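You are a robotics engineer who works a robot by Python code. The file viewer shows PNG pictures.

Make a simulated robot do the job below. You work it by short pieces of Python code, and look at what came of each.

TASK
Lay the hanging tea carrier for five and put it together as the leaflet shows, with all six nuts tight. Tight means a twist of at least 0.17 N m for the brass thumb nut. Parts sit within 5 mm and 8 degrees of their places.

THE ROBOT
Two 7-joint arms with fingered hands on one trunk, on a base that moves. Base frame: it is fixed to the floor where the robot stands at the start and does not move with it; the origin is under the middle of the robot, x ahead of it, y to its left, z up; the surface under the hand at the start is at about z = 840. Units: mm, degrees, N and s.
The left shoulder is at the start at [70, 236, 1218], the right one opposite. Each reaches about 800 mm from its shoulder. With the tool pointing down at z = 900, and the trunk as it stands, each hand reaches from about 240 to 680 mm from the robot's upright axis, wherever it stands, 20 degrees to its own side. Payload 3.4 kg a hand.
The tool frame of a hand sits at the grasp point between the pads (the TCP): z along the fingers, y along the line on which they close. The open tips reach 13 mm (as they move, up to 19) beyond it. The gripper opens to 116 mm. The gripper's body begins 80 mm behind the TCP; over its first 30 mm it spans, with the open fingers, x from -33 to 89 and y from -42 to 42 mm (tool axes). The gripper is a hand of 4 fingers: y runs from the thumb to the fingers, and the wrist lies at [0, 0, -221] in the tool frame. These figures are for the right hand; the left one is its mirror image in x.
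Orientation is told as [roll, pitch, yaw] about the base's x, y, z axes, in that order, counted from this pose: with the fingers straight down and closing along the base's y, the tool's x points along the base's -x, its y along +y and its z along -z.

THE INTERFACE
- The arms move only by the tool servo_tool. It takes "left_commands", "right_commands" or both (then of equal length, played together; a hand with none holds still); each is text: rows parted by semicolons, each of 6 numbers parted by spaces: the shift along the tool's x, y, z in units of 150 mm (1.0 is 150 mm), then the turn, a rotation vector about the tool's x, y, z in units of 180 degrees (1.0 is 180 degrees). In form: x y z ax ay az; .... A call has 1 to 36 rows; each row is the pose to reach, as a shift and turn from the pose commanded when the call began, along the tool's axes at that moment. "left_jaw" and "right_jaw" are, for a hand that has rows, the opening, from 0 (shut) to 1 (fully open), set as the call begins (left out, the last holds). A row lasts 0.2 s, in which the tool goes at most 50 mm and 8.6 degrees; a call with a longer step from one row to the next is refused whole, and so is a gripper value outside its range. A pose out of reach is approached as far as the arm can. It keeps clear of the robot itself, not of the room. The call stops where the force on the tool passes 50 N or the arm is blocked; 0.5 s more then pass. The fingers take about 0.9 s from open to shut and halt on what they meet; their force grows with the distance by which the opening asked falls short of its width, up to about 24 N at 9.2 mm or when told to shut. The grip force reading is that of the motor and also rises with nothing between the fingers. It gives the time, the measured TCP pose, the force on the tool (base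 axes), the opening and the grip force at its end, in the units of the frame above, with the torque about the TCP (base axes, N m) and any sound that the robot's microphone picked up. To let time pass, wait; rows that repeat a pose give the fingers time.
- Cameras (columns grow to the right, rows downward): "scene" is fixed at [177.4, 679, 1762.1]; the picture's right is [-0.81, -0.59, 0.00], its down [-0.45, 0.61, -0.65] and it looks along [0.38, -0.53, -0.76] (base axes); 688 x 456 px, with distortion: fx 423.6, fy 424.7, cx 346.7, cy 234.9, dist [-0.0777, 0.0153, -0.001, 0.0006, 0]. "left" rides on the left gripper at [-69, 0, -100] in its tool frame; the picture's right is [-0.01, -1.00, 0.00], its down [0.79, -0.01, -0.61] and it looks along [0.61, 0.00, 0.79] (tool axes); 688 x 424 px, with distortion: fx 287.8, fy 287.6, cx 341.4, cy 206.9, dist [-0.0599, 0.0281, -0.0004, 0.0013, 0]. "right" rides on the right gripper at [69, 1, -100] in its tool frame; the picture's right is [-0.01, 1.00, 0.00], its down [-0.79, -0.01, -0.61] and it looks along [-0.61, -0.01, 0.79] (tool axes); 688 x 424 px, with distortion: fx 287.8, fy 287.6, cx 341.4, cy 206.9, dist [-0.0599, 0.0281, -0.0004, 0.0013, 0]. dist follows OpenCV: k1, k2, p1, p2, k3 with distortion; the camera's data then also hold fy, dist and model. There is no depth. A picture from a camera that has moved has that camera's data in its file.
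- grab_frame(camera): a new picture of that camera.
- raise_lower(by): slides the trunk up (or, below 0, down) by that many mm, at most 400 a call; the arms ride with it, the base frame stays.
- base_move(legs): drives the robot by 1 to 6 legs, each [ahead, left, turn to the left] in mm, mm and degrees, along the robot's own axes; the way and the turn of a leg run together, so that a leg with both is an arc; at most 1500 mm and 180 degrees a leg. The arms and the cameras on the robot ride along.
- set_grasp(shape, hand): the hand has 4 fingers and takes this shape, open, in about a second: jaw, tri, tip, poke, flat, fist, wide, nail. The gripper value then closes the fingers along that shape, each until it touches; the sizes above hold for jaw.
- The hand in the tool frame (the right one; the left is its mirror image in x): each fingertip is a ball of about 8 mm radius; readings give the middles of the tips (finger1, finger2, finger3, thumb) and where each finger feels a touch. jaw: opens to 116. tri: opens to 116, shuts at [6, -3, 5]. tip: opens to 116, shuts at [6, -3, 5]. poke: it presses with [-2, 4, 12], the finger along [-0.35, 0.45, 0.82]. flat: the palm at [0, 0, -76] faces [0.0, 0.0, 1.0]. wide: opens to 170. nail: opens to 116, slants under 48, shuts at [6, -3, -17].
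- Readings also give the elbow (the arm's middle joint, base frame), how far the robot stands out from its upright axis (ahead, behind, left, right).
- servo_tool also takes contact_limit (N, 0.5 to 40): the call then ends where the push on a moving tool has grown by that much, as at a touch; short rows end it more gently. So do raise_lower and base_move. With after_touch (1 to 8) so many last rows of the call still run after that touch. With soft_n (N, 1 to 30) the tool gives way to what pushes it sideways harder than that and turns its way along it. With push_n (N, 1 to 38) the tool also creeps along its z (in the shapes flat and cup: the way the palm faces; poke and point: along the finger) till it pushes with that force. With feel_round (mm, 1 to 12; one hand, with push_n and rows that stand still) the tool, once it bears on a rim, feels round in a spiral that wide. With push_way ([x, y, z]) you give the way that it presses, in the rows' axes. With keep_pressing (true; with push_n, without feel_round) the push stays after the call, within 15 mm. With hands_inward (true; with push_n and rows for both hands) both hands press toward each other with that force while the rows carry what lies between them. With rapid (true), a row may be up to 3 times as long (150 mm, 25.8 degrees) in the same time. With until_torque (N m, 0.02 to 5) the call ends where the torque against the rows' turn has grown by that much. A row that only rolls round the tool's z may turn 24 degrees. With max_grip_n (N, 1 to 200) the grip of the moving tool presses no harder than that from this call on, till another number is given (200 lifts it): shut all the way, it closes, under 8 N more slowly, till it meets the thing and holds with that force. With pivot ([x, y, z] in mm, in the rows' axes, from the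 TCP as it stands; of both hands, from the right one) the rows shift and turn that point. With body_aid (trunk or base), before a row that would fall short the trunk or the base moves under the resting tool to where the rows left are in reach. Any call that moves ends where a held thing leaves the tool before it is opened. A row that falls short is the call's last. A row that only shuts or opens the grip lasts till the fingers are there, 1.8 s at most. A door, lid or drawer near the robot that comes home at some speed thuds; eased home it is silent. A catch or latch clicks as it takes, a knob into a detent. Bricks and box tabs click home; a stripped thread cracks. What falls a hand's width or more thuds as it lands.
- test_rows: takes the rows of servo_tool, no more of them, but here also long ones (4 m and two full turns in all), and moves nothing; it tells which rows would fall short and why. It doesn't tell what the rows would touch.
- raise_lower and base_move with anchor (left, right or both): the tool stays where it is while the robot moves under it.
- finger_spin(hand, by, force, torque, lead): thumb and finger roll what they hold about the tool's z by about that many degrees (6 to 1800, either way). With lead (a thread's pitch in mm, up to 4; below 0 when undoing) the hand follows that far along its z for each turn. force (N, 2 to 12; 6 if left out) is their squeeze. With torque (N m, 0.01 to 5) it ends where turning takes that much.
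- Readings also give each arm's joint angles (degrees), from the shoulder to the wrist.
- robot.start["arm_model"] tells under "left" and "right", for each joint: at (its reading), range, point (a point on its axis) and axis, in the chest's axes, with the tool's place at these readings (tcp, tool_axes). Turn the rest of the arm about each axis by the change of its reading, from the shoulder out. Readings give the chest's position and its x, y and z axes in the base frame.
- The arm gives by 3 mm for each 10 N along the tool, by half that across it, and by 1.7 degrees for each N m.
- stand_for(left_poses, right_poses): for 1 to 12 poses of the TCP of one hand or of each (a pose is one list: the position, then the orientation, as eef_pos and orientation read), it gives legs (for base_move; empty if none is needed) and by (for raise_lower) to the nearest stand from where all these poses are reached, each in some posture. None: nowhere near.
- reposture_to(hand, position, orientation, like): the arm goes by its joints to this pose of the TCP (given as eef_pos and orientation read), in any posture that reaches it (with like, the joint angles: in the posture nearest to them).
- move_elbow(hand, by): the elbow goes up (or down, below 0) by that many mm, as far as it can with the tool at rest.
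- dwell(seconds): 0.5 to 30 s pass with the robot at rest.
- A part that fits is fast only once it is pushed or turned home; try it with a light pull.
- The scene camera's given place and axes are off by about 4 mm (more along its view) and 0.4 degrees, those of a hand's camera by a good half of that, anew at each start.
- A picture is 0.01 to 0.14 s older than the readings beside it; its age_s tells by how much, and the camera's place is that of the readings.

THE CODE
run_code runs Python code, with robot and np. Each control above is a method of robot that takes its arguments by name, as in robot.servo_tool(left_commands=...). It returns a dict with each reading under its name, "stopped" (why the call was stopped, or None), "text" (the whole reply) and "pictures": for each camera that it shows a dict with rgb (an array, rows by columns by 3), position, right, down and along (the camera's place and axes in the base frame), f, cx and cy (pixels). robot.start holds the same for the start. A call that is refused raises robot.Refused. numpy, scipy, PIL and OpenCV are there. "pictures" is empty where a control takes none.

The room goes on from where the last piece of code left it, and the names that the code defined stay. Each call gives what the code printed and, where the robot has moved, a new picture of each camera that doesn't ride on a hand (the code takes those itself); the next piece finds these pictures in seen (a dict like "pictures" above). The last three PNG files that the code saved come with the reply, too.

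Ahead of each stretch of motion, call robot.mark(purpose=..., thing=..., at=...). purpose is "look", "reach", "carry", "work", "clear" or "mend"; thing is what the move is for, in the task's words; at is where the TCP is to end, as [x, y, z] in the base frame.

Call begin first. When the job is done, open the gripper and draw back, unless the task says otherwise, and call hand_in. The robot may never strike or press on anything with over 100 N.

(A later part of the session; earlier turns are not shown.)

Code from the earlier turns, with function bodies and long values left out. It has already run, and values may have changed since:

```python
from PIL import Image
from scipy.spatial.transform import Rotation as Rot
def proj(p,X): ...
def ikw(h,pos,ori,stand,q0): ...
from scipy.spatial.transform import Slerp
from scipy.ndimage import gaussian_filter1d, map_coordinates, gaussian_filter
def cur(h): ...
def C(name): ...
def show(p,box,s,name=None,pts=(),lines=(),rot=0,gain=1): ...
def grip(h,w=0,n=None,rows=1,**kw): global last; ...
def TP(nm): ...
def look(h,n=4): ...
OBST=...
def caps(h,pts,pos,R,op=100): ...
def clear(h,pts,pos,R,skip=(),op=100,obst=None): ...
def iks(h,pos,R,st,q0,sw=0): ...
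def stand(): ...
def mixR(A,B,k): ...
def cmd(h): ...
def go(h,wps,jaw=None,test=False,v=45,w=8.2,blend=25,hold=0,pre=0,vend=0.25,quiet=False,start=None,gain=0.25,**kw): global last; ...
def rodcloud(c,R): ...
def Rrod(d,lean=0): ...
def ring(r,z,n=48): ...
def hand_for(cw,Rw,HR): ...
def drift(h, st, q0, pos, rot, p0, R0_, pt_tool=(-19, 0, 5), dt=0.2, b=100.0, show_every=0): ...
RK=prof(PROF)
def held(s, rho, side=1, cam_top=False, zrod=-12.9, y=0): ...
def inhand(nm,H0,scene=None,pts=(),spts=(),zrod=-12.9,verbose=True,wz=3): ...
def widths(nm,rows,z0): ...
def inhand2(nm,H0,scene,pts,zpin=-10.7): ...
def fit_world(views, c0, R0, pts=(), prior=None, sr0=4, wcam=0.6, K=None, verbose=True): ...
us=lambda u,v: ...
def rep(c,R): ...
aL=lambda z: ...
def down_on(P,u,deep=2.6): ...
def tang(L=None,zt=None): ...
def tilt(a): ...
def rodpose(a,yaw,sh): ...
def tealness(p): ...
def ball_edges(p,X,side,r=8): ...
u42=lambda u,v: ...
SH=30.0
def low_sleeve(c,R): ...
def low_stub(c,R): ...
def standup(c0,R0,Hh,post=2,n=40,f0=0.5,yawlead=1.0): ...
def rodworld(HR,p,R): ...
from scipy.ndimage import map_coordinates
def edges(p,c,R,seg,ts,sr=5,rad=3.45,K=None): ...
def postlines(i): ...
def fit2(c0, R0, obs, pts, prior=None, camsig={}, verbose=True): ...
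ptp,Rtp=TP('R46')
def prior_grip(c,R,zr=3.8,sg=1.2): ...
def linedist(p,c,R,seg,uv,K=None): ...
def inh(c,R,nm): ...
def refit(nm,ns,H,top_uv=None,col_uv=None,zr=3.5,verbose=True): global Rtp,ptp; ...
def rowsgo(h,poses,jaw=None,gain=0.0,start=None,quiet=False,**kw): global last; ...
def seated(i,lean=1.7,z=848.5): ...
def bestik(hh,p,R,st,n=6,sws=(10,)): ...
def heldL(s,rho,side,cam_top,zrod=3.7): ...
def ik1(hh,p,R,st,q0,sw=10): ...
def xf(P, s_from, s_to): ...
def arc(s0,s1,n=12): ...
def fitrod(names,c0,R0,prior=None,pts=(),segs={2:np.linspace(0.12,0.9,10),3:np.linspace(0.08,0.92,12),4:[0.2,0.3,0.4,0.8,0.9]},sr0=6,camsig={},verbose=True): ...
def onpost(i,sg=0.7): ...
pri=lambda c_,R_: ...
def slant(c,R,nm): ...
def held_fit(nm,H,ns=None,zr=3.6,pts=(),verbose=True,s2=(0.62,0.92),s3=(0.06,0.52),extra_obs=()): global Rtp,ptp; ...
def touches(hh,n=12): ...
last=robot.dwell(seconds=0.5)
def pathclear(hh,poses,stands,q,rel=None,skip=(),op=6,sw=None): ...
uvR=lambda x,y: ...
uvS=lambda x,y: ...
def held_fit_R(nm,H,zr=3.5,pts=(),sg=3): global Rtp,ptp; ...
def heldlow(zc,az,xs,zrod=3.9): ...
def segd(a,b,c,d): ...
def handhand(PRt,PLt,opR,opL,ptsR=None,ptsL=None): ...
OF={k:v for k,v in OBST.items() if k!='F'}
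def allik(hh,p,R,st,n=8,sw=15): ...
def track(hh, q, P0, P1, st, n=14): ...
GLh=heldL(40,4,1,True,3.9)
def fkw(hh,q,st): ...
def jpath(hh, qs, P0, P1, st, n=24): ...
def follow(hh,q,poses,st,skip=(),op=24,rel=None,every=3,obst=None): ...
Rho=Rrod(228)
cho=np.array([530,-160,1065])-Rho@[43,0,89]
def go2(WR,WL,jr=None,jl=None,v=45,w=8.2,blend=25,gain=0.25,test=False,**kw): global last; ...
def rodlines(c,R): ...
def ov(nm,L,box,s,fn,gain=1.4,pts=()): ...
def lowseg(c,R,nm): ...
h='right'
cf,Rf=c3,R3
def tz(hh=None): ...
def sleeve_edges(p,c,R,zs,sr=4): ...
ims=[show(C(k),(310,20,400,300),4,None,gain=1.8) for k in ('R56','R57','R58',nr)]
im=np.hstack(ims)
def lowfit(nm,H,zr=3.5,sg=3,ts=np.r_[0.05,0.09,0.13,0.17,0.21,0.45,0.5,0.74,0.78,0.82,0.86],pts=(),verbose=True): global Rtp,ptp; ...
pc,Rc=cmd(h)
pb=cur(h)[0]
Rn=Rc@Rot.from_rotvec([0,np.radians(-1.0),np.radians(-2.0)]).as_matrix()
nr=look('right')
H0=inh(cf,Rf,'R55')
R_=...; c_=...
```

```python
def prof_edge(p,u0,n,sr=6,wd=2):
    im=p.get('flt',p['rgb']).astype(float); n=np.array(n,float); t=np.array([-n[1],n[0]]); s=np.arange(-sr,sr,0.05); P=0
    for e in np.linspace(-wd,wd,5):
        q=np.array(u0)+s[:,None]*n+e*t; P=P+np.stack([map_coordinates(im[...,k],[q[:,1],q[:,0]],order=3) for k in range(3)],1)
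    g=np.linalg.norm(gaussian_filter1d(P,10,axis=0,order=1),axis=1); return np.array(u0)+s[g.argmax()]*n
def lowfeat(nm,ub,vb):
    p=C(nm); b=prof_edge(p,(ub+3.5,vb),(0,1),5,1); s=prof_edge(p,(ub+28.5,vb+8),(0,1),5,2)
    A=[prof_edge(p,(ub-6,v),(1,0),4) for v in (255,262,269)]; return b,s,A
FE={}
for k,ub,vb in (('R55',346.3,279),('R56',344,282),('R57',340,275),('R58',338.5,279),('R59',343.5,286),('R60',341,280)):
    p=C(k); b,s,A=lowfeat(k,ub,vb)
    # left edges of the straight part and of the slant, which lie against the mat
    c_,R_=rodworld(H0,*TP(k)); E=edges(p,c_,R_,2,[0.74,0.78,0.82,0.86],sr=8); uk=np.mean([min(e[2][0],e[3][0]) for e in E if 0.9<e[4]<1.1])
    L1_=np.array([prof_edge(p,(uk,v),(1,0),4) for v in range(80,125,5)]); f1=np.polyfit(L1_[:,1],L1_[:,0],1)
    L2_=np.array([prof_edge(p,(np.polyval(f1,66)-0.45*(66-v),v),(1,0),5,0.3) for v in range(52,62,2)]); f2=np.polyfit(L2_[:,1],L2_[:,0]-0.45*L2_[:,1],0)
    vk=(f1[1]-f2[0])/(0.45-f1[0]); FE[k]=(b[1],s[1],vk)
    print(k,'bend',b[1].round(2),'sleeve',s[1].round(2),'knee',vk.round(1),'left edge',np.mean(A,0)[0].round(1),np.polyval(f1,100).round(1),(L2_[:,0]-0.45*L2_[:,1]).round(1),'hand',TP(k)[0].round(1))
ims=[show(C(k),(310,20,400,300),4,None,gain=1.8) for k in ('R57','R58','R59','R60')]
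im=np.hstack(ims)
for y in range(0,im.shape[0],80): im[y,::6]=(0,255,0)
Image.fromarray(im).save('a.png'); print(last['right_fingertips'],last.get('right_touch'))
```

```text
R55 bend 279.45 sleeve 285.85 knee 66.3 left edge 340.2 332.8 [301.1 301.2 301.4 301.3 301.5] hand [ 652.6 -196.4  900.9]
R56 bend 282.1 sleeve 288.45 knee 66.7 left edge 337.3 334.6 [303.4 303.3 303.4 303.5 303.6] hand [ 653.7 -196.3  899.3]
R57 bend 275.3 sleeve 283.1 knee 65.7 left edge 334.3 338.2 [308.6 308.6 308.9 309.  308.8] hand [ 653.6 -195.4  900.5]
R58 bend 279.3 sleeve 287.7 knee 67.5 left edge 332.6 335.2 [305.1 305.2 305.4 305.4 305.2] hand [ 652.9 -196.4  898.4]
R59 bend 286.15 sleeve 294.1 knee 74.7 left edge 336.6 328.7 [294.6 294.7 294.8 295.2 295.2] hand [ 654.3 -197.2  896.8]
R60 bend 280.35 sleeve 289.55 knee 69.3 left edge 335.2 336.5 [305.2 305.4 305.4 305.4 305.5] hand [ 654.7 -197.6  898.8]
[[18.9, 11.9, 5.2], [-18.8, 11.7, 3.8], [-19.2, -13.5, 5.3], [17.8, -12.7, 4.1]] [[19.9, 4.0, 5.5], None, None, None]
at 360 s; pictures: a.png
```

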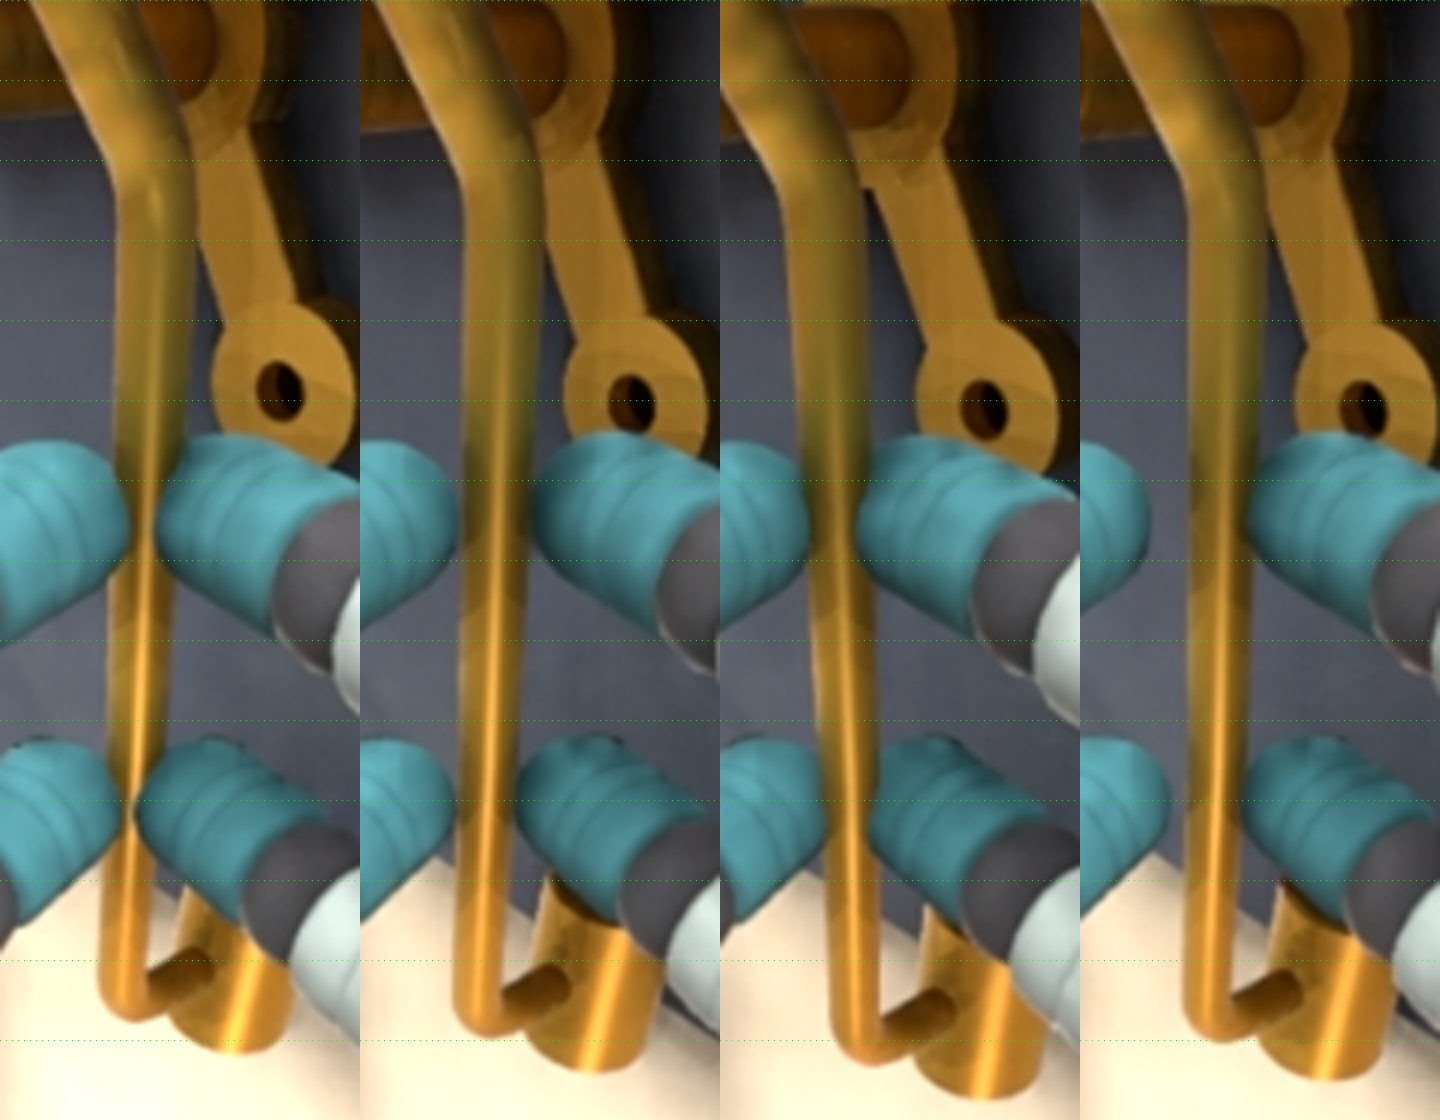

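```python
pb=cur(h)[0]; Rc=cmd(h)[1]
r=grip(h,0,n=7,rows=2); print(tang(),Rc.T@(cur(h)[0]-pb)); tz()
nr=look('right'); print(nr)
def lowfeat2(k,ub=341,vb=280):
    p=C(k); ub=prof_edge(p,(ub-6,262),(1,0),7)[0]+6; b=prof_edge(p,(ub+3.5,vb),(0,1),9,1)
    uk=prof_edge(p,(334,100),(1,0),7)[0]
    L1_=np.array([prof_edge(p,(uk,v),(1,0),3) for v in range(82,125,5)]); f1=np.polyfit(L1_[:,1],L1_[:,0],1)
    L2_=np.array([prof_edge(p,(np.polyval(f1,68)-0.45*(68-v),v),(1,0),4,0.3) for v in range(52,62,2)]); f2=np.median(L2_[:,0]-0.45*L2_[:,1])
    print(k,'bend v',b[1].round(2),'u',round(ub,1),'knee v',round((f1[1]-f2)/(0.45-f1[0]),1),'u',round(np.polyval(f1,100),1))
for k in ('R56','R57','R59','R60',nr): lowfeat2(k)
show(C(nr),(280,0,420,310),3,'a.png',gain=1.8)
```

```text
t 361.0 stopped None base [104.6, -296.6, 35.0] chest z 1320.1
right [654.5, -197.6, 899.2] [-43.0, 4.7, 93.6] F [-0.2, -0.1, 1.3] T [0.03, -0.01, 0.01] w 3.5 g 7.3 q [55.9, 40.7, -96.6, 99.7, 15.2, -82.6, -71.7]
  tips [[18.6, 9.2, 3.3], [-19.1, 7.8, 3.5], [-18.4, -10.7, 4.5], [18.1, -9.7, 4.5]] {'right_touch': [[19.0, 2.9, 4.4], [-17.8, 2.9, 4.6], [-19.1, -4.1, 4.5], [18.2, -3.6, 4.2]]}
[(10, 4), (13, 15), (0, -6), (-3, 1)] [-0.03  0.28  0.15]
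right touch z at -x [4.6, 4.5] at +x [4.4, 4.2] mean 4.42 w 3.5 g 7.3
R61
R56 bend v 282.15 u 343.3 knee v 66.8 u 334.5
R57 bend v 275.3 u 339.8 knee v 65.9 u 338.2
R59 bend v 285.95 u 342.6 knee v 73.5 u 327.1
R60 bend v 280.35 u 341.2 knee v 69.2 u 336.5
R61 bend v 280.15 u 340.3 knee v 68.6 u 333.7
at 361 s; pictures: scene, a.png
```

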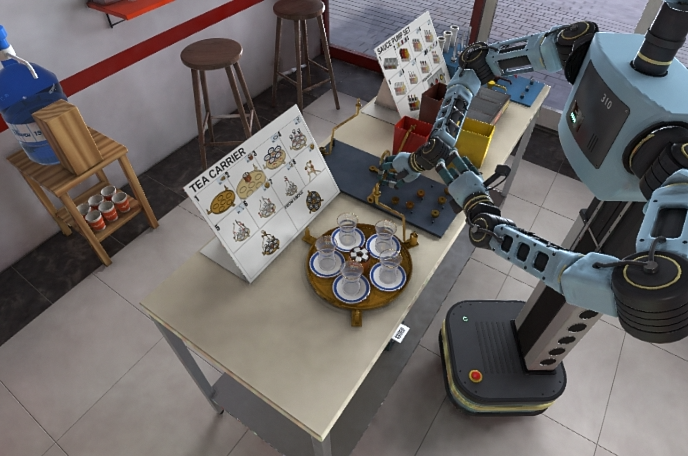

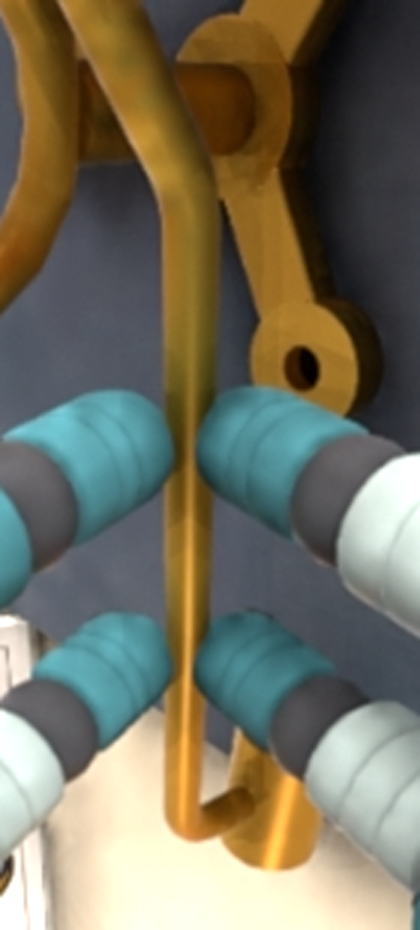

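```python
pc,Rc=cmd(h)
r=go(h,[(pc+[-4,0,30],Rc)],v=5,pre=2,jaw=0,max_grip_n=15,gain=0); tz()
nr=look('right'); ns=look('scene'); print(nr,ns); lowfeat2(nr)
show(C(nr),(280,0,420,310),3,'a.png',gain=1.8)
```

```text
t 363.7 stopped None base [104.6, -296.6, 35.0] chest z 1320.3
right [650.3, -196.7, 931.4] [-43.0, 4.7, 93.6] F [-1.0, 0.2, -1.6] T [0.03, -0.01, 0.01] w 4.1 g 14.9 q [59.3, 42.9, -96.4, 105.6, 18.1, -86.5, -72.5]
  err [ 0.85 -0.74  0.4 ]
right touch z at -x [5.4, 4.4] at +x [4.8, 4.9] mean 4.88 w 4.1 g 14.9
R62 S33
R62 bend v 280.35 u 340.6 knee v 68.1 u 333.7
at 364 s; pictures: scene, a.png
```

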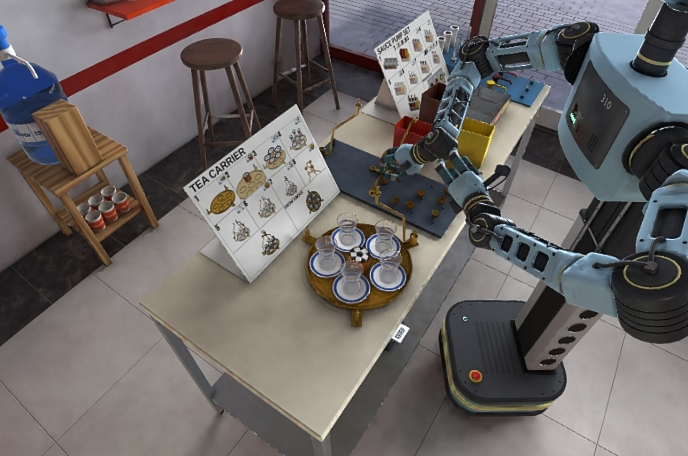

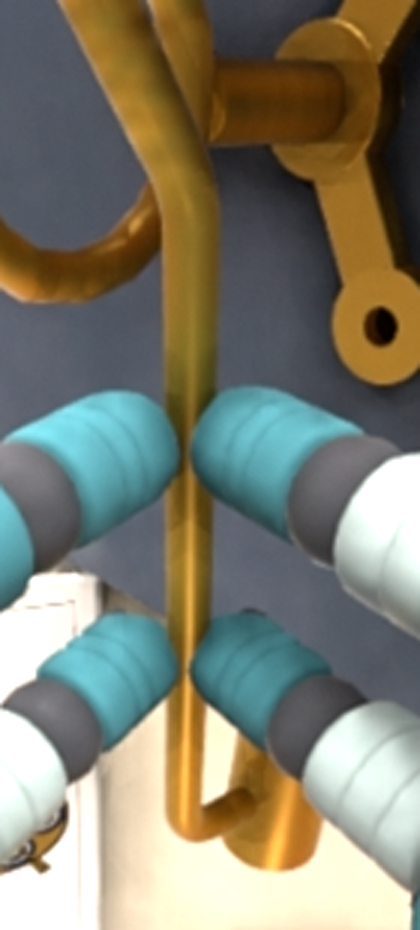

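```python
def lowfit(nm,H,zr=4.8,sg=0.7,ns=None,pts=(),verbose=True,more=()):
    global ptp,Rtp
    ptp,Rtp=TP(nm); c,R=rodworld(H,ptp,Rtp); p=C(nm)
    def pri(c,R):
        a,b=Rtp.T@(c+R@RK[2]-ptp),Rtp.T@(c+R@RK[3]-ptp); return [((a+(b-a)*(xx-a[0])/(b[0]-a[0]))[2]-zr)/sg for xx in (-19,19)]
    for it in range(3):
        sr=(7,3,2)[it]
        E=edges(p,c,R,2,np.r_[0.05,0.09,0.13,0.17,0.21,0.45,0.5,0.74,0.78,0.82,0.86],sr=sr)+edges(p,c,R,3,[0.04,0.06,0.08,0.1,0.12,0.14],sr=sr*1.3)
        obs=[(nm,e[0],(e[2]+e[3])/2,0.4) for e in E if e[5]>9 and 0.92<e[4]<1.07]
        for k,segs in more:
            S=k[0]=='S'
            for sg_,ts in segs.items():
                obs+=[(k,sg_,(e[2]+e[3])/2,0.4 if S else 0.6) for e in edges(C(k),c,R,sg_,ts,sr=((2.5,1.3,1.2) if S else (12,4,2))[it]) if e[5]>12 and (0.75<e[4]<1.3 if S else 0.88<e[4]<1.1)]
        c,R=fit2(c,R,obs,list(pts),pri,camsig={nm:0.05},verbose=verbose and it==2)
    if verbose: print(nm,len(obs),end=' '); lowseg(c,R,nm)
    return c,R
HF=heldlow(80,42,1,4.8)
c_,R_=lowfit('R62',HF,pts=[('R62','bot',np.array([371.3,280.0]),1.0)],more=[('S33',{3:np.linspace(0.55,0.92,6)})]); HF=inh(c_,R_,'R62')
a=ov('R62',rodlines(c_,R_),(280,0,420,310),3,None,gain=1.8); b=ov('S33',rodlines(c_,R_),(360,105,430,208),9,None); Image.fromarray(np.hstack([a[:927],b])).save('a.png')
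st=stand(); qR=np.array(last['right_joint angles']); rel=(rodcloud(c_,R_)-TP('R62')[0])@TP('R62')[1]
PRh=hand_for(cho,Rho,HF); qho,e,_=iks('right',*PRh,st,np.array([30,74,-83,114,48,43,85.]),18); print(qho.round(),e)
PA=jpath('right',[qR,qho],cmd(h),PRh,st,80); QA,ptA=follow('right',qR,PA,st,skip=('F',),op=6,rel=rel,every=5)
print('joint step',abs(np.diff(QA,axis=0)).max(0).round(1))
def rod_vs_arm(X,hh,P,pts,op):
    return min((int(np.linalg.norm(X-a-np.clip((X-a)@(b-a)/((b-a)@(b-a)+1e-9),0,1)[:,None]*(b-a),axis=1).min()-r-5),n) for n,a,b,r in caps(hh,pts,*P,op))
ptsL=ikw('left',*cur('left'),st,np.array(last['left_joint angles']))[2]
for i in range(0,80,6):
    X=PA[i][0]+rel@PA[i][1].T; print(i,'low z',X[:,2].min().round(),'left',rod_vs_arm(X,'left',cur('left'),ptsL,24),handhand(PA[i],cur('left'),6,24,ptA[i],ptsL),'own',rod_vs_arm(X[rel[:,0]>60],'right',PA[i],ptA[i],6))
```

```text
rms 0.54 bot [ 646.3 -114.6  896.1] +- [0.6 0.6 0.7] z_rod [  3.4 -56.9] dir 295.1 +- [0.5 1.2 0.5] cam [ 0.  -0.  -0.   0.1  0.   0. ]
R62 18 low in tool [array([-19. ,  -0.3,   3.9]), array([19. ,  0.6,  4.9])] zc 79.9 az 45.2
[ 46.  69. -98. 107.  45.  47.  90.] 0.0030956035596956624
0 [ 648. -194.  927.] [ 58.  42. -96. 105.  18. -85. -71.] e 0 sw -5 (8, 'hub', 'dist') (0, 'hub')
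5 [ 637. -184.  910.] [ 55.  44. -93. 105.  19. -77. -62.] e 0 sw -7 (19, 'hub', 'dist') (-1, 'red')
10 [ 625. -174.  896.] [ 51.  46. -90. 105.  20. -70. -54.] e 0 sw -8 (21, 'hub', 'prox') (-4, 'red')
15 [ 612. -165.  886.] [ 48.  47. -86. 105.  22. -62. -46.] e 0 sw -10 (31, 'hub', 'prox') (19, 'red')
20 [ 597. -156.  879.] [ 44.  49. -83. 105.  24. -54. -38.] e 0 sw -11 (46, 'hub', 'prox') (61, 'red')
25 [ 583. -147.  877.] [ 41.  50. -80. 105.  27. -47. -30.] e 0 sw -11 (55, 'hub', 'prox') (83, 'g2')
30 [ 569. -139.  879.] [ 37.  52. -76. 106.  31. -40. -23.] e 0 sw -12 (64, 'hub', 'prox') (85, 'g1')
35 [ 556. -133.  885.] [ 34.  53. -74. 106.  37. -32. -17.] e 0 sw -12 (74, 'red', 'wrist') (81, 'P2')
40 [ 545. -127.  894.] [ 32.  55. -72. 106.  44. -25. -13.] e 0 sw -11 (64, 'red', 'wrist') (64, 'P2')
45 [ 536. -124.  907.] [ 31.  57. -72. 106.  56. -17. -11.] e 0 sw -9 (54, 'red', 'wrist') (56, 'P2')
50 [ 529. -122.  923.] [ 35.  59. -79. 106.  78.  -8. -18.] e 0 sw -3 (46, 'red', 'wrist') (64, 'P2')
55 [ 524. -122.  942.] [ 21.  58. -62. 106. 116. -12. -48.] e 0 sw -9 (38, 'red', 'wrist') (84, 'g1')
60 [ 521. -125.  963.] [  8.  56. -47. 106. 131. -18. -55.] e 0 sw -16 (32, 'red', 'wrist') (86, 'g1')
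65 [ 521. -130.  986.] [  0.  54. -38. 106. 142. -23. -56.] e 0 sw -19 (28, 'red', 'wrist') (89, 'g1')
70 [ 524. -138. 1010.] [ -5.  52. -31. 107. 152. -29. -54.] e 0 sw -21 (25, 'red', 'wrist') (96, 'g1')
75 [ 528. -150. 1035.] [-10.  51. -26. 107. 160. -34. -51.] e 0 sw -22 (23, 'red', 'wrist') (103, 'g1')
79 [ 533. -162. 1055.] [-14.  49. -21. 107. 164. -39. -45.] e 0 sw -24 (22, 'red', 'wrist') (111, 'g1')
joint step [ 4.5  0.9  5.2  0.6 11.2  2.2 10. ]
0 low z 884.0 left (305, 'dist') (90, 'wrist', 'dist') own (29, 'dist')
6 low z 877.0 left (303, 'dist') (105, 'wrist', 'dist') own (29, 'dist')
12 low z 863.0 left (299, 'dist') (120, 'wrist', 'dist') own (29, 'dist')
18 low z 821.0 left (294, 'dist') (135, 'wrist', 'dist') own (29, 'dist')
24 low z 798.0 left (289, 'dist') (150, 'wrist', 'dist') own (29, 'dist')
30 low z 797.0 left (283, 'dist') (165, 'wrist', 'dist') own (29, 'dist')
36 low z 819.0 left (275, 'dist') (180, 'wrist', 'dist') own (29, 'dist')
42 low z 858.0 left (249, 'dist') (189, 'prox', 'dist') own (29, 'dist')
48 low z 904.0 left (212, 'prox') (173, 'prox', 'dist') own (29, 'dist')
54 low z 907.0 left (151, 'prox') (158, 'cam', 'dist') own (29, 'dist')
60 low z 914.0 left (98, 'prox') (152, 'cam', 'dist') own (29, 'dist')
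66 low z 926.0 left (66, 'dist') (150, 'dist', 'dist') own (29, 'dist')
72 low z 945.0 left (80, 'dist') (135, 'dist', 'dist') own (29, 'dist')
78 low z 971.0 left (128, 'dist') (133, 'dist', 'dist') own (29, 'dist')
at 364 s; pictures: a.png
```

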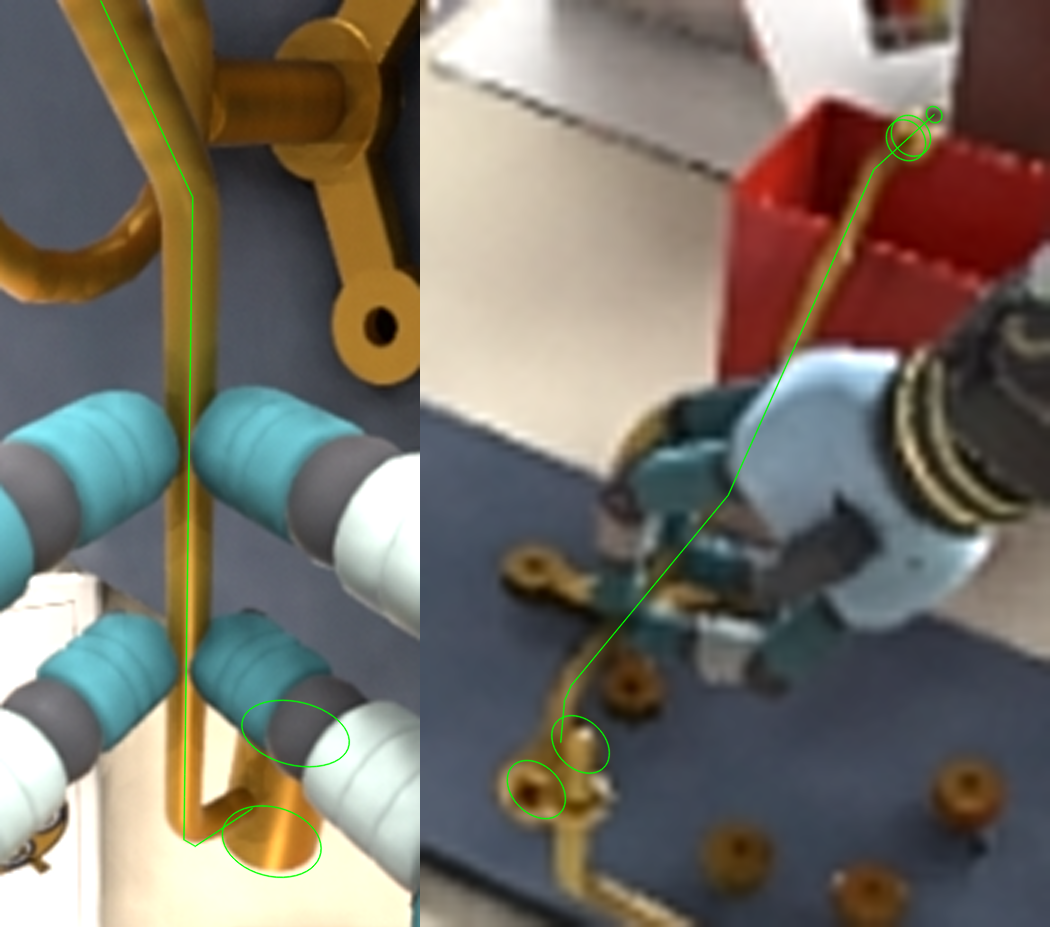

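```python
qho2=qho+[0,0,0,0,-180,0,-180]; qho2[5]*=-1; qho2,e,_=iks('right',*PRh,st,qho2,10); print(qho2.round(),e)
PA=jpath('right',[qR,qho2],cmd(h),PRh,st,80); QA,ptA=follow('right',qR,PA,st,skip=('F',),op=6,rel=rel,every=8)
print('joint step',abs(np.diff(QA,axis=0)).max(0).round(1))
for i in range(0,80,6):
    X=PA[i][0]+rel@PA[i][1].T; print(i,'tool z',PA[i][1][:,2].round(2),'tip',(PA[i][0]+PA[i][1]@(HF[0]+HF[1]@RK[5])).round(),'low z',X[:,2].min().round(),'left',rod_vs_arm(X,'left',cur('left'),ptsL,24),handhand(PA[i],cur('left'),6,24,ptA[i],ptsL))
```

```text
[  28.   69.  -77.  107. -144.  -44.  -83.] 0.004255589046444402
0 [ 654. -194.  934.] [ 59.  42. -97. 105.  16. -86. -72.] e 0 sw -5 (3, 'hub', 'dist') (-3, 'hub')
8 [ 689. -182.  961.] [  61.   44. -101.  105.    2.  -82.  -70.] e 0 sw -1 (9, 'hub', 'dist') (12, 'hub')
16 [ 712. -172.  996.] [  63.   47. -104.  105.  -12.  -79.  -69.] e 0 sw 3 (21, 'hub', 'prox') (52, 'hub')
24 [ 721. -163. 1032.] [  64.   49. -108.  106.  -27.  -78.  -68.] e 0 sw 7 (46, 'hub', 'prox') (31, 'rod2')
32 [ 717. -156. 1067.] [  66.   51. -112.  106.  -42.  -77.  -69.] e 0 sw 11 (49, 'rod2', 'dist') (18, 'rod2')
40 [ 699. -149. 1094.] [  69.   53. -117.  106.  -56.  -76.  -71.] e 0 sw 15 (59, 'rod2', 'dist') (42, 'rod2')
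48 [ 671. -143. 1112.] [  71.   55. -122.  106.  -69.  -75.  -75.] e 0 sw 20 (50, 'red', 'wrist') (81, 'rod2')
56 [ 636. -140. 1116.] [  74.   56. -127.  106.  -82.  -73.  -80.] e 0 sw 25 (37, 'red', 'wrist') (124, 'rod2')
64 [ 597. -142. 1107.] [  76.   58. -132.  106.  -95.  -70.  -87.] e 0 sw 29 (29, 'red', 'wrist') (128, 'P2')
72 [ 561. -149. 1084.] [  79.   59. -137.  107. -106.  -65.  -94.] e 0 sw 34 (25, 'red', 'wrist') (112, 'g1')
79 [ 533. -162. 1055.] [  82.   60. -142.  107. -115.  -60. -101.] e 0 sw 38 (22, 'red', 'wrist') (111, 'g1')
joint step [0.4 0.9 0.7 0.6 1.9 0.8 1. ]
0 tool z [ 0.71  0.01 -0.71] tip [ 674. -389. 1001.] low z 889.0 left (306, 'dist') (90, 'wrist', 'dist')
6 tool z [ 0.8   0.1  -0.59] tip [ 707. -382. 1013.] low z 912.0 left (308, 'dist') (104, 'wrist', 'dist')
12 tool z [ 0.87  0.19 -0.45] tip [ 736. -373. 1035.] low z 938.0 left (307, 'dist') (119, 'wrist', 'dist')
18 tool z [ 0.91  0.29 -0.3 ] tip [ 758. -364. 1064.] low z 966.0 left (299, 'dist') (134, 'wrist', 'dist')
24 tool z [ 0.92  0.37 -0.14] tip [ 772. -353. 1100.] low z 993.0 left (287, 'dist') (149, 'wrist', 'dist')
30 tool z [0.89 0.46 0.  ] tip [ 776. -340. 1138.] low z 1016.0 left (272, 'dist') (164, 'wrist', 'dist')
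36 tool z [0.82 0.55 0.13] tip [ 769. -326. 1177.] low z 1033.0 left (254, 'dist') (179, 'wrist', 'dist')
42 tool z [0.73 0.64 0.24] tip [ 751. -310. 1214.] low z 1045.0 left (234, 'dist') (195, 'wrist', 'dist')
48 tool z [0.62 0.72 0.31] tip [ 722. -293. 1245.] low z 1049.0 left (213, 'dist') (184, 'prox', 'dist')
54 tool z [0.49 0.8  0.35] tip [ 685. -275. 1269.] low z 1047.0 left (195, 'dist') (166, 'prox', 'dist')
60 tool z [0.35 0.87 0.35] tip [ 639. -258. 1282.] low z 1038.0 left (181, 'dist') (151, 'prox', 'dist')
66 tool z [0.21 0.93 0.32] tip [ 588. -243. 1284.] low z 1023.0 left (172, 'dist') (142, 'prox', 'dist')
72 tool z [0.07 0.97 0.25] tip [ 534. -231. 1272.] low z 1003.0 left (157, 'dist') (143, 'dist', 'dist')
78 tool z [-0.05  0.99  0.15] tip [ 480. -225. 1248.] low z 980.0 left (138, 'dist') (134, 'dist', 'dist')
at 364 s; pictures: none, as the robot has not moved
```

```python
from scipy.interpolate import CubicSpline
Rho=Rrod(226); cho=np.array([530,-152,1072])-Rho@[43,0,89]; PRh=hand_for(cho,Rho,HF); PLh=hand_for(cho,Rho,GLh)
qho2,e,_=iks('right',*PRh,st,qho2,20)
PA0=jpath('right',[qR,qho2],cmd(h),PRh,st,100)
cs=CubicSpline([0,0.2,0.45,0.72,1],[cmd(h)[0],[643,-188,985],[635,-170,1035],[598,-153,1066],PRh[0]])
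PA=[(cs((i+1)/100),P[1]) for i,P in enumerate(PA0)]
OB_=dict(OBST); OB_['hub']=OF['hub']
QA,ptA=follow('right',qR,PA,st,skip=('F',),op=6,rel=rel,every=7,obst=OB_)
print('joint step',abs(np.diff(QA,axis=0)).max(0).round(1),'travel',abs(np.diff(QA,axis=0)).max(1).sum().round())
print(min(handhand(PA[i],cur('left'),6,24,ptA[i],ptsL) for i in range(0,100,5)),min(rod_vs_arm(PA[i][0]+rel@PA[i][1].T,'left',cur('left'),ptsL,24) for i in range(0,100,5)))
def retime(P0,PA,Q,dq=2.2,v=12,first=True):
    # resample poses so that no joint moves more than dq a row; eased at both ends
    P=[P0]+list(PA); pos=np.array([p for p,R in P]); RQ=Rot.from_matrix(np.array([R for p,R in P]))
    ds=np.maximum(abs(np.diff(Q,axis=0)).max(1)/dq,np.linalg.norm(np.diff(pos,axis=0),axis=1)/v)+1e-6; s=np.r_[0,np.cumsum(ds)]; n=1
    while True:
        k=np.arange(n); w=np.minimum(1,np.minimum(0.35*(k+1),0.3+0.35*(n-1-k)))
        if w.sum()>=s[-1]: break
        n+=1
    ss=np.minimum(np.cumsum(w)/w.sum()*s[-1],s[-1]); return list(zip(np.stack([np.interp(ss,s,pos[:,j]) for j in range(3)],1),Slerp(s,RQ)(ss).as_matrix()))
for a,b in ((0,30),(30,65),(65,100)):
    P0=cmd(h) if a==0 else PA[a-1]; rows=retime(P0,PA[a:b],QA[a:b+1]); D,_=drift(h,st,QA[a],[p for p,R in rows],[R for p,R in rows],*P0,pt_tool=(0,0,4)); print(len(rows),D[-1].round(2))
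```

```text
0 [ 649. -196.  934.] [ 59.  42. -97. 106.  16. -87. -72.] e 0 sw -5 (24, 'hub', 'dist') (17, 'red')
7 [ 646. -194.  954.] [  60.   44. -101.  111.    6.  -89.  -71.] e 0 sw -4 (36, 'hub', 'dist') (29, 'hub')
14 [ 644. -191.  973.] [  61.   45. -106.  114.   -5.  -90.  -71.] e 0 sw -2 (45, 'hub', 'dist') (38, 'hub')
21 [ 643. -187.  990.] [  61.   46. -110.  116.  -15.  -91.  -72.] e 0 sw 0 (55, 'hub', 'dist') (53, 'hub')
28 [ 642. -182. 1005.] [  63.   47. -115.  116.  -25.  -91.  -73.] e 0 sw 3 (69, 'hub', 'dist') (71, 'hub')
35 [ 640. -177. 1019.] [  64.   47. -119.  115.  -35.  -90.  -75.] e 0 sw 7 (76, 'red', 'cam') (90, 'hub')
42 [ 636. -172. 1032.] [  66.   48. -124.  114.  -44.  -89.  -78.] e 0 sw 12 (80, 'hub', 'prox') (101, 'rod2')
49 [ 631. -166. 1043.] [  68.   48. -128.  112.  -53.  -88.  -80.] e 0 sw 18 (85, 'hub', 'prox') (103, 'rod2')
56 [ 623. -161. 1052.] [  70.   49. -132.  111.  -61.  -86.  -83.] e 0 sw 24 (87, 'yellow', 'fore') (113, 'rod2')
63 [ 612. -157. 1060.] [  73.   50. -136.  109.  -69.  -84.  -86.] e 0 sw 29 (73, 'red', 'wrist') (112, 'g1')
70 [ 600. -153. 1065.] [  76.   50. -140.  108.  -76.  -82.  -89.] e 0 sw 34 (59, 'red', 'wrist') (110, 'g1')
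77 [ 586. -151. 1069.] [  79.   51. -144.  108.  -83.  -79.  -93.] e 0 sw 39 (47, 'red', 'wrist') (108, 'g1')
84 [ 570. -150. 1070.] [  83.   51. -147.  108.  -90.  -76.  -97.] e 0 sw 42 (38, 'red', 'wrist') (106, 'g1')
91 [ 553. -151. 1068.] [  85.   54. -147.  108.  -98.  -69. -101.] e 0 sw 41 (33, 'red', 'wrist') (106, 'g1')
98 [ 535. -153. 1063.] [  86.   57. -147.  109. -107.  -63. -105.] e 0 sw 41 (32, 'red', 'wrist') (107, 'g1')
99 [ 532. -154. 1062.] [  87.   58. -147.  109. -108.  -62. -105.] e 0 sw 40 (32, 'red', 'wrist') (107, 'g1')
joint step [0.6 0.9 0.7 0.9 1.6 1.  0.6] travel 126.0
(87, 'wrist', 'dist') (140, 'dist')
23 [ 0.12 -0.06  0.27]
22 [ 0.16 -0.09  0.29]
20 [ 0.18 -0.14  0.29]
at 364 s; pictures: none, as the robot has not moved
```

```python
rows=retime(cmd(h),PA[0:30],QA[0:31],dq=1.6); print(len(rows)); D,_=drift(h,st,QA[0],[p for p,R in rows],[R for p,R in rows],*cmd(h),pt_tool=(0,0,4)); print('predicted',D[-1].round(2))
r=rowsgo(h,rows); tz()
nr=look('right'); print(nr); lowfeat2('R62'); lowfeat2(nr)
Image.fromarray(np.hstack([show(C(k),(280,0,420,310),3,None,gain=1.5) for k in ('R62',nr)])).save('a.png'); print(QA[30].round())
```

```text
30
predicted [ 0.09 -0.05  0.2 ]
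t 370.0 stopped None base [104.6, -296.6, 35.0] chest z 1321.0
right [643.2, -180.7, 1007.6] [-77.2, 12.8, 114.3] F [0.6, -1.0, -2.0] T [0.0, 0.0, -0.01] w 3.1 g 14.9 q [62.9, 48.1, -115.1, 116.2, -26.8, -90.3, -73.6]
  err [1.72 0.62 0.32]
right touch z at -x [5.3, 5.3] at +x [4.7, 4.8] mean 5.03 w 3.1 g 14.9
R63
R62 bend v 280.35 u 340.6 knee v 68.1 u 333.7
R63 bend v 279.65 u 341.3 knee v 67.9 u 331.5
[  63.   47. -115.  116.  -27.  -91.  -74.]
at 370 s; pictures: scene, a.png
```

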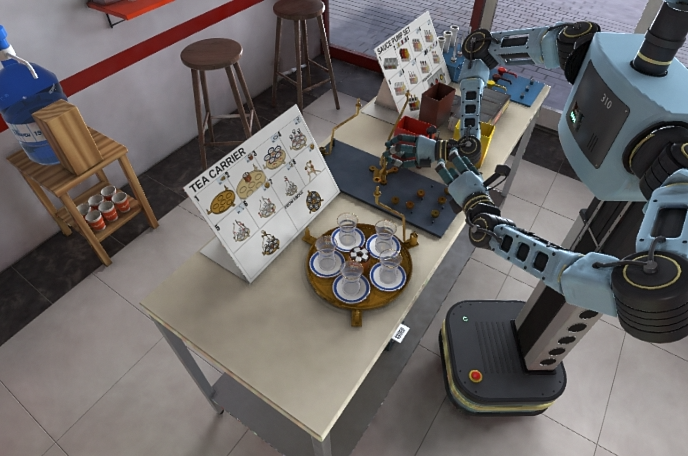

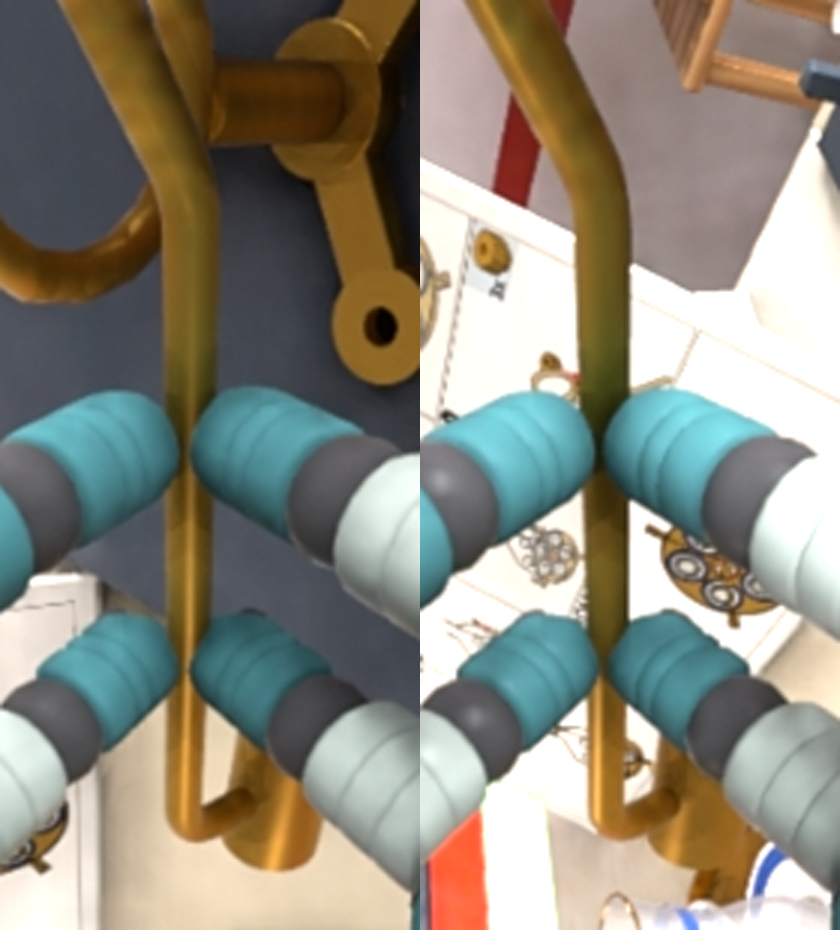

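```python
def seg_rows(a,b,dq):
    q=np.array(last[h+'_joint angles']); Q,_=follow(h,q,PA[a:b],st,every=0); Q[0]=ikw(h,*cmd(h),st,q)[0]
    rows=retime(cmd(h),PA[a:b],Q,dq=dq); D,_=drift(h,st,q,[p for p,R in rows],[R for p,R in rows],*cmd(h),pt_tool=(0,0,4)); print(len(rows),'predicted',D[-1].round(2),Q[-1].round()); return rows
rows=seg_rows(30,63,1.25)
assert len(rows)<=36
r=rowsgo(h,rows); tz()
nr=look('right'); print(nr); lowfeat2('R63'); lowfeat2(nr)
Image.fromarray(np.hstack([show(C(k),(280,0,420,310),3,None,gain=1.3) for k in ('R62','R63',nr)])).save('a.png')
```

```text
35 predicted [ 0.09 -0.05  0.16] [  72.   50. -135.  110.  -68.  -84.  -85.]
t 377.4 stopped None base [104.6, -296.6, 35.0] chest z 1319.7
right [616.0, -157.3, 1058.7] [-107.9, 44.3, 128.7] F [0.6, 0.4, -1.7] T [0.02, 0.04, 0.0] w 3.1 g 15.1 q [62.5, 55.7, -122.2, 109.7, -73.6, -77.2, -87.3]
  err [ 2.19  0.2  -0.12]
right touch z at -x [5.3, 5.8] at +x [4.8, 6.2] mean 5.52 w 3.1 g 15.1
R64
R63 bend v 279.65 u 341.3 knee v 67.9 u 331.5
R64 bend v 278.4 u 341.6 knee v 75.3 u 335.3
at 377 s; pictures: scene, a.png
```

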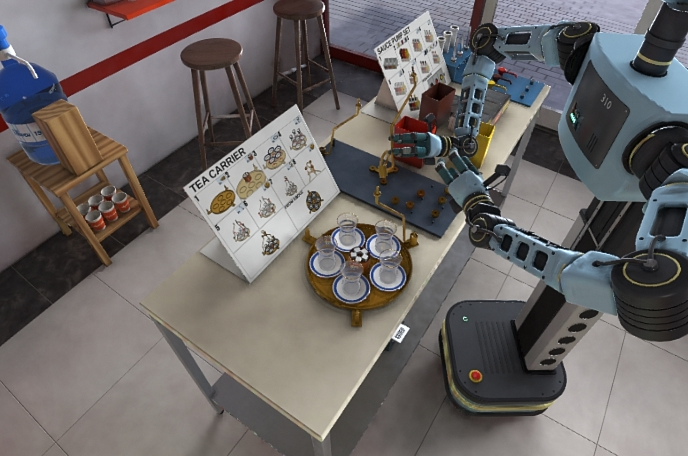

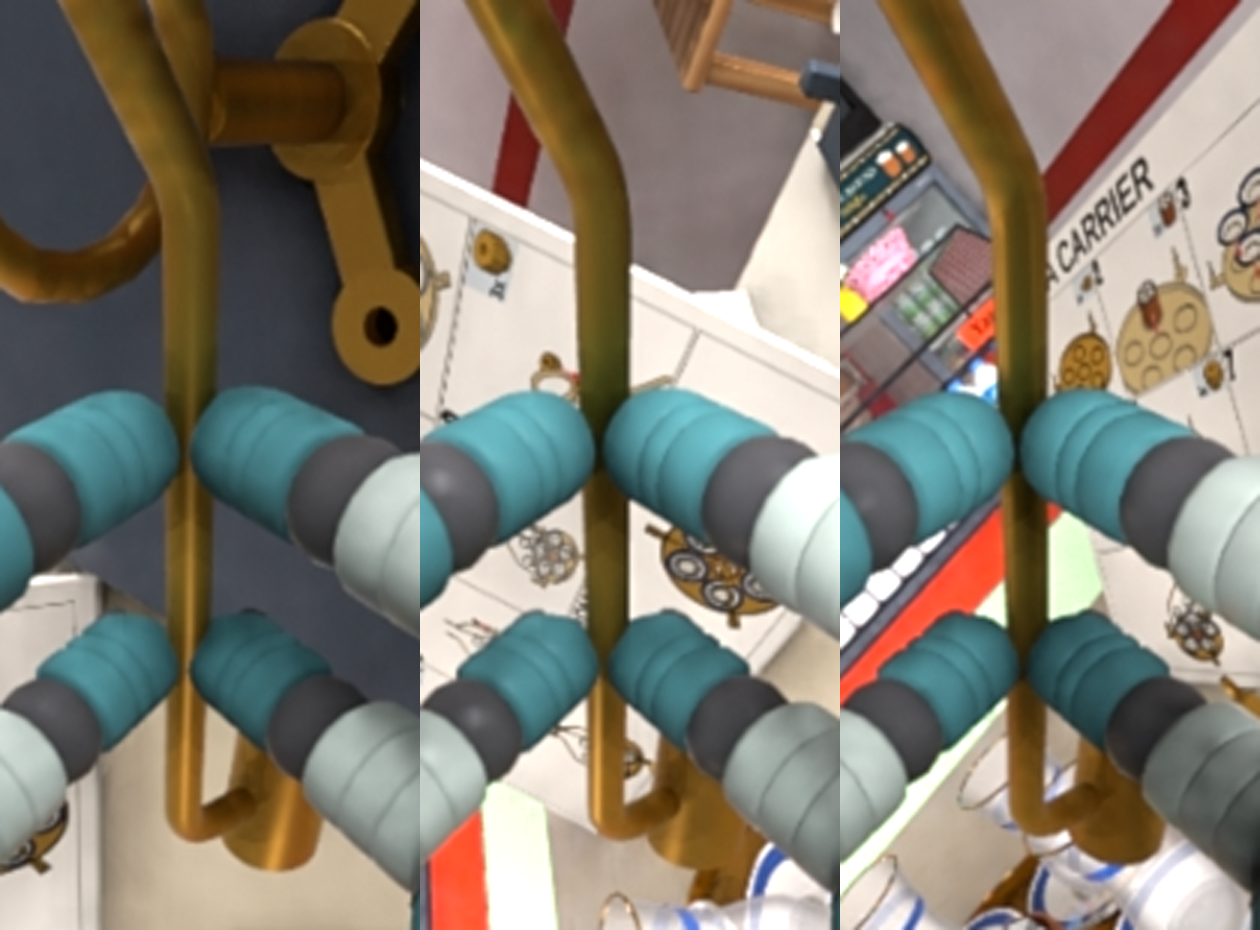

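```python
ns=look('scene'); nl=look('left'); print(ns,nl)
c_,R_=lowfit('R64',HF,zr=6.2,pts=[]); HF2=inh(c_,R_,'R64')
print(np.round(R_,2),(c_+R_@RK[3]).round(),(c_+R_@RK[5]).round())
ov(nl,rodlines(c_,R_),(0,0,688,424),2,'a.png',gain=1.3); ov(ns,rodlines(c_,R_),(370,50,450,190),7,'b.png')
qL=np.array(last['left_joint angles']); ptsR=ikw('right',*cur('right'),st,np.array(last['right_joint angles']))[2]
for rho in (-25,-10,5,20,35):
    G=heldL(42,rho,1,True,3.9); P=hand_for(c_,R_,G); q,e,pts=iks('left',*P,st,qL,10)
    print(rho,P[0].round(),'z',P[1][:,2].round(2),'wrist',(P[0]-221*P[1][:,2]).round(),q.round(),round(e),clear('left',pts,*P,op=24,skip=('F',))[0],handhand(cur('right'),P,6,24,ptsR,pts))
```

```text
S34 L71
rms 0.61 bot [607.8 -97.8 992. ] +- [1.7 2.1 1.5] z_rod [ 32.7 -29.3] dir 204.3 +- [1.9 1.9 1.8] cam [ 0.  0. -0.]
R64 15 low in tool [array([-19. ,  -0.4,   6.2]), array([19. , -0.3,  6.2])] zc 79.5 az 46.1
[[-0.82  0.02  0.57]
 [-0.37 -0.78 -0.51]
 [ 0.44 -0.63  0.64]] [ 643. -180. 1094.] [ 654. -282. 1220.]
-25 [ 635. -203. 1128.] z [ 0.43 -0.73 -0.52] wrist [ 540.  -41. 1244.] [  94.   -1. -112.   65.  -17.   32.  171.] 0 (106, 'rod2', 'dist') (3, 'prox', 'prox')
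-10 [ 636. -203. 1128.] z [ 0.19 -0.78 -0.6 ] wrist [ 595.  -32. 1261.] [  88.  -16. -105.   31.  -25.   65.  171.] 0 (103, 'rod2', 'dist') (14, 'dist', 'dist')
5 [ 637. -203. 1129.] z [-0.07 -0.77 -0.64] wrist [ 653.  -34. 1270.] [  99.  -23. -147.   30.   24.   73.  160.] 40 (86, 'rod2', 'prox') (18, 'dist', 'dist')
20 [ 638. -204. 1129.] z [-0.32 -0.7  -0.63] wrist [ 710.  -48. 1268.] [  99.  -23. -147.   29.   21.   80.  161.] 78 (71, 'rod2', 'prox') (20, 'dist', 'dist')
35 [ 639. -204. 1128.] z [-0.56 -0.59 -0.58] wrist [ 762.  -73. 1257.] [ 104.  -23. -147.   36.   18.   83.  162.] 121 (60, 'rod2', 'prox') (22, 'dist', 'dist')
at 377 s; pictures: a.png, b.png
```

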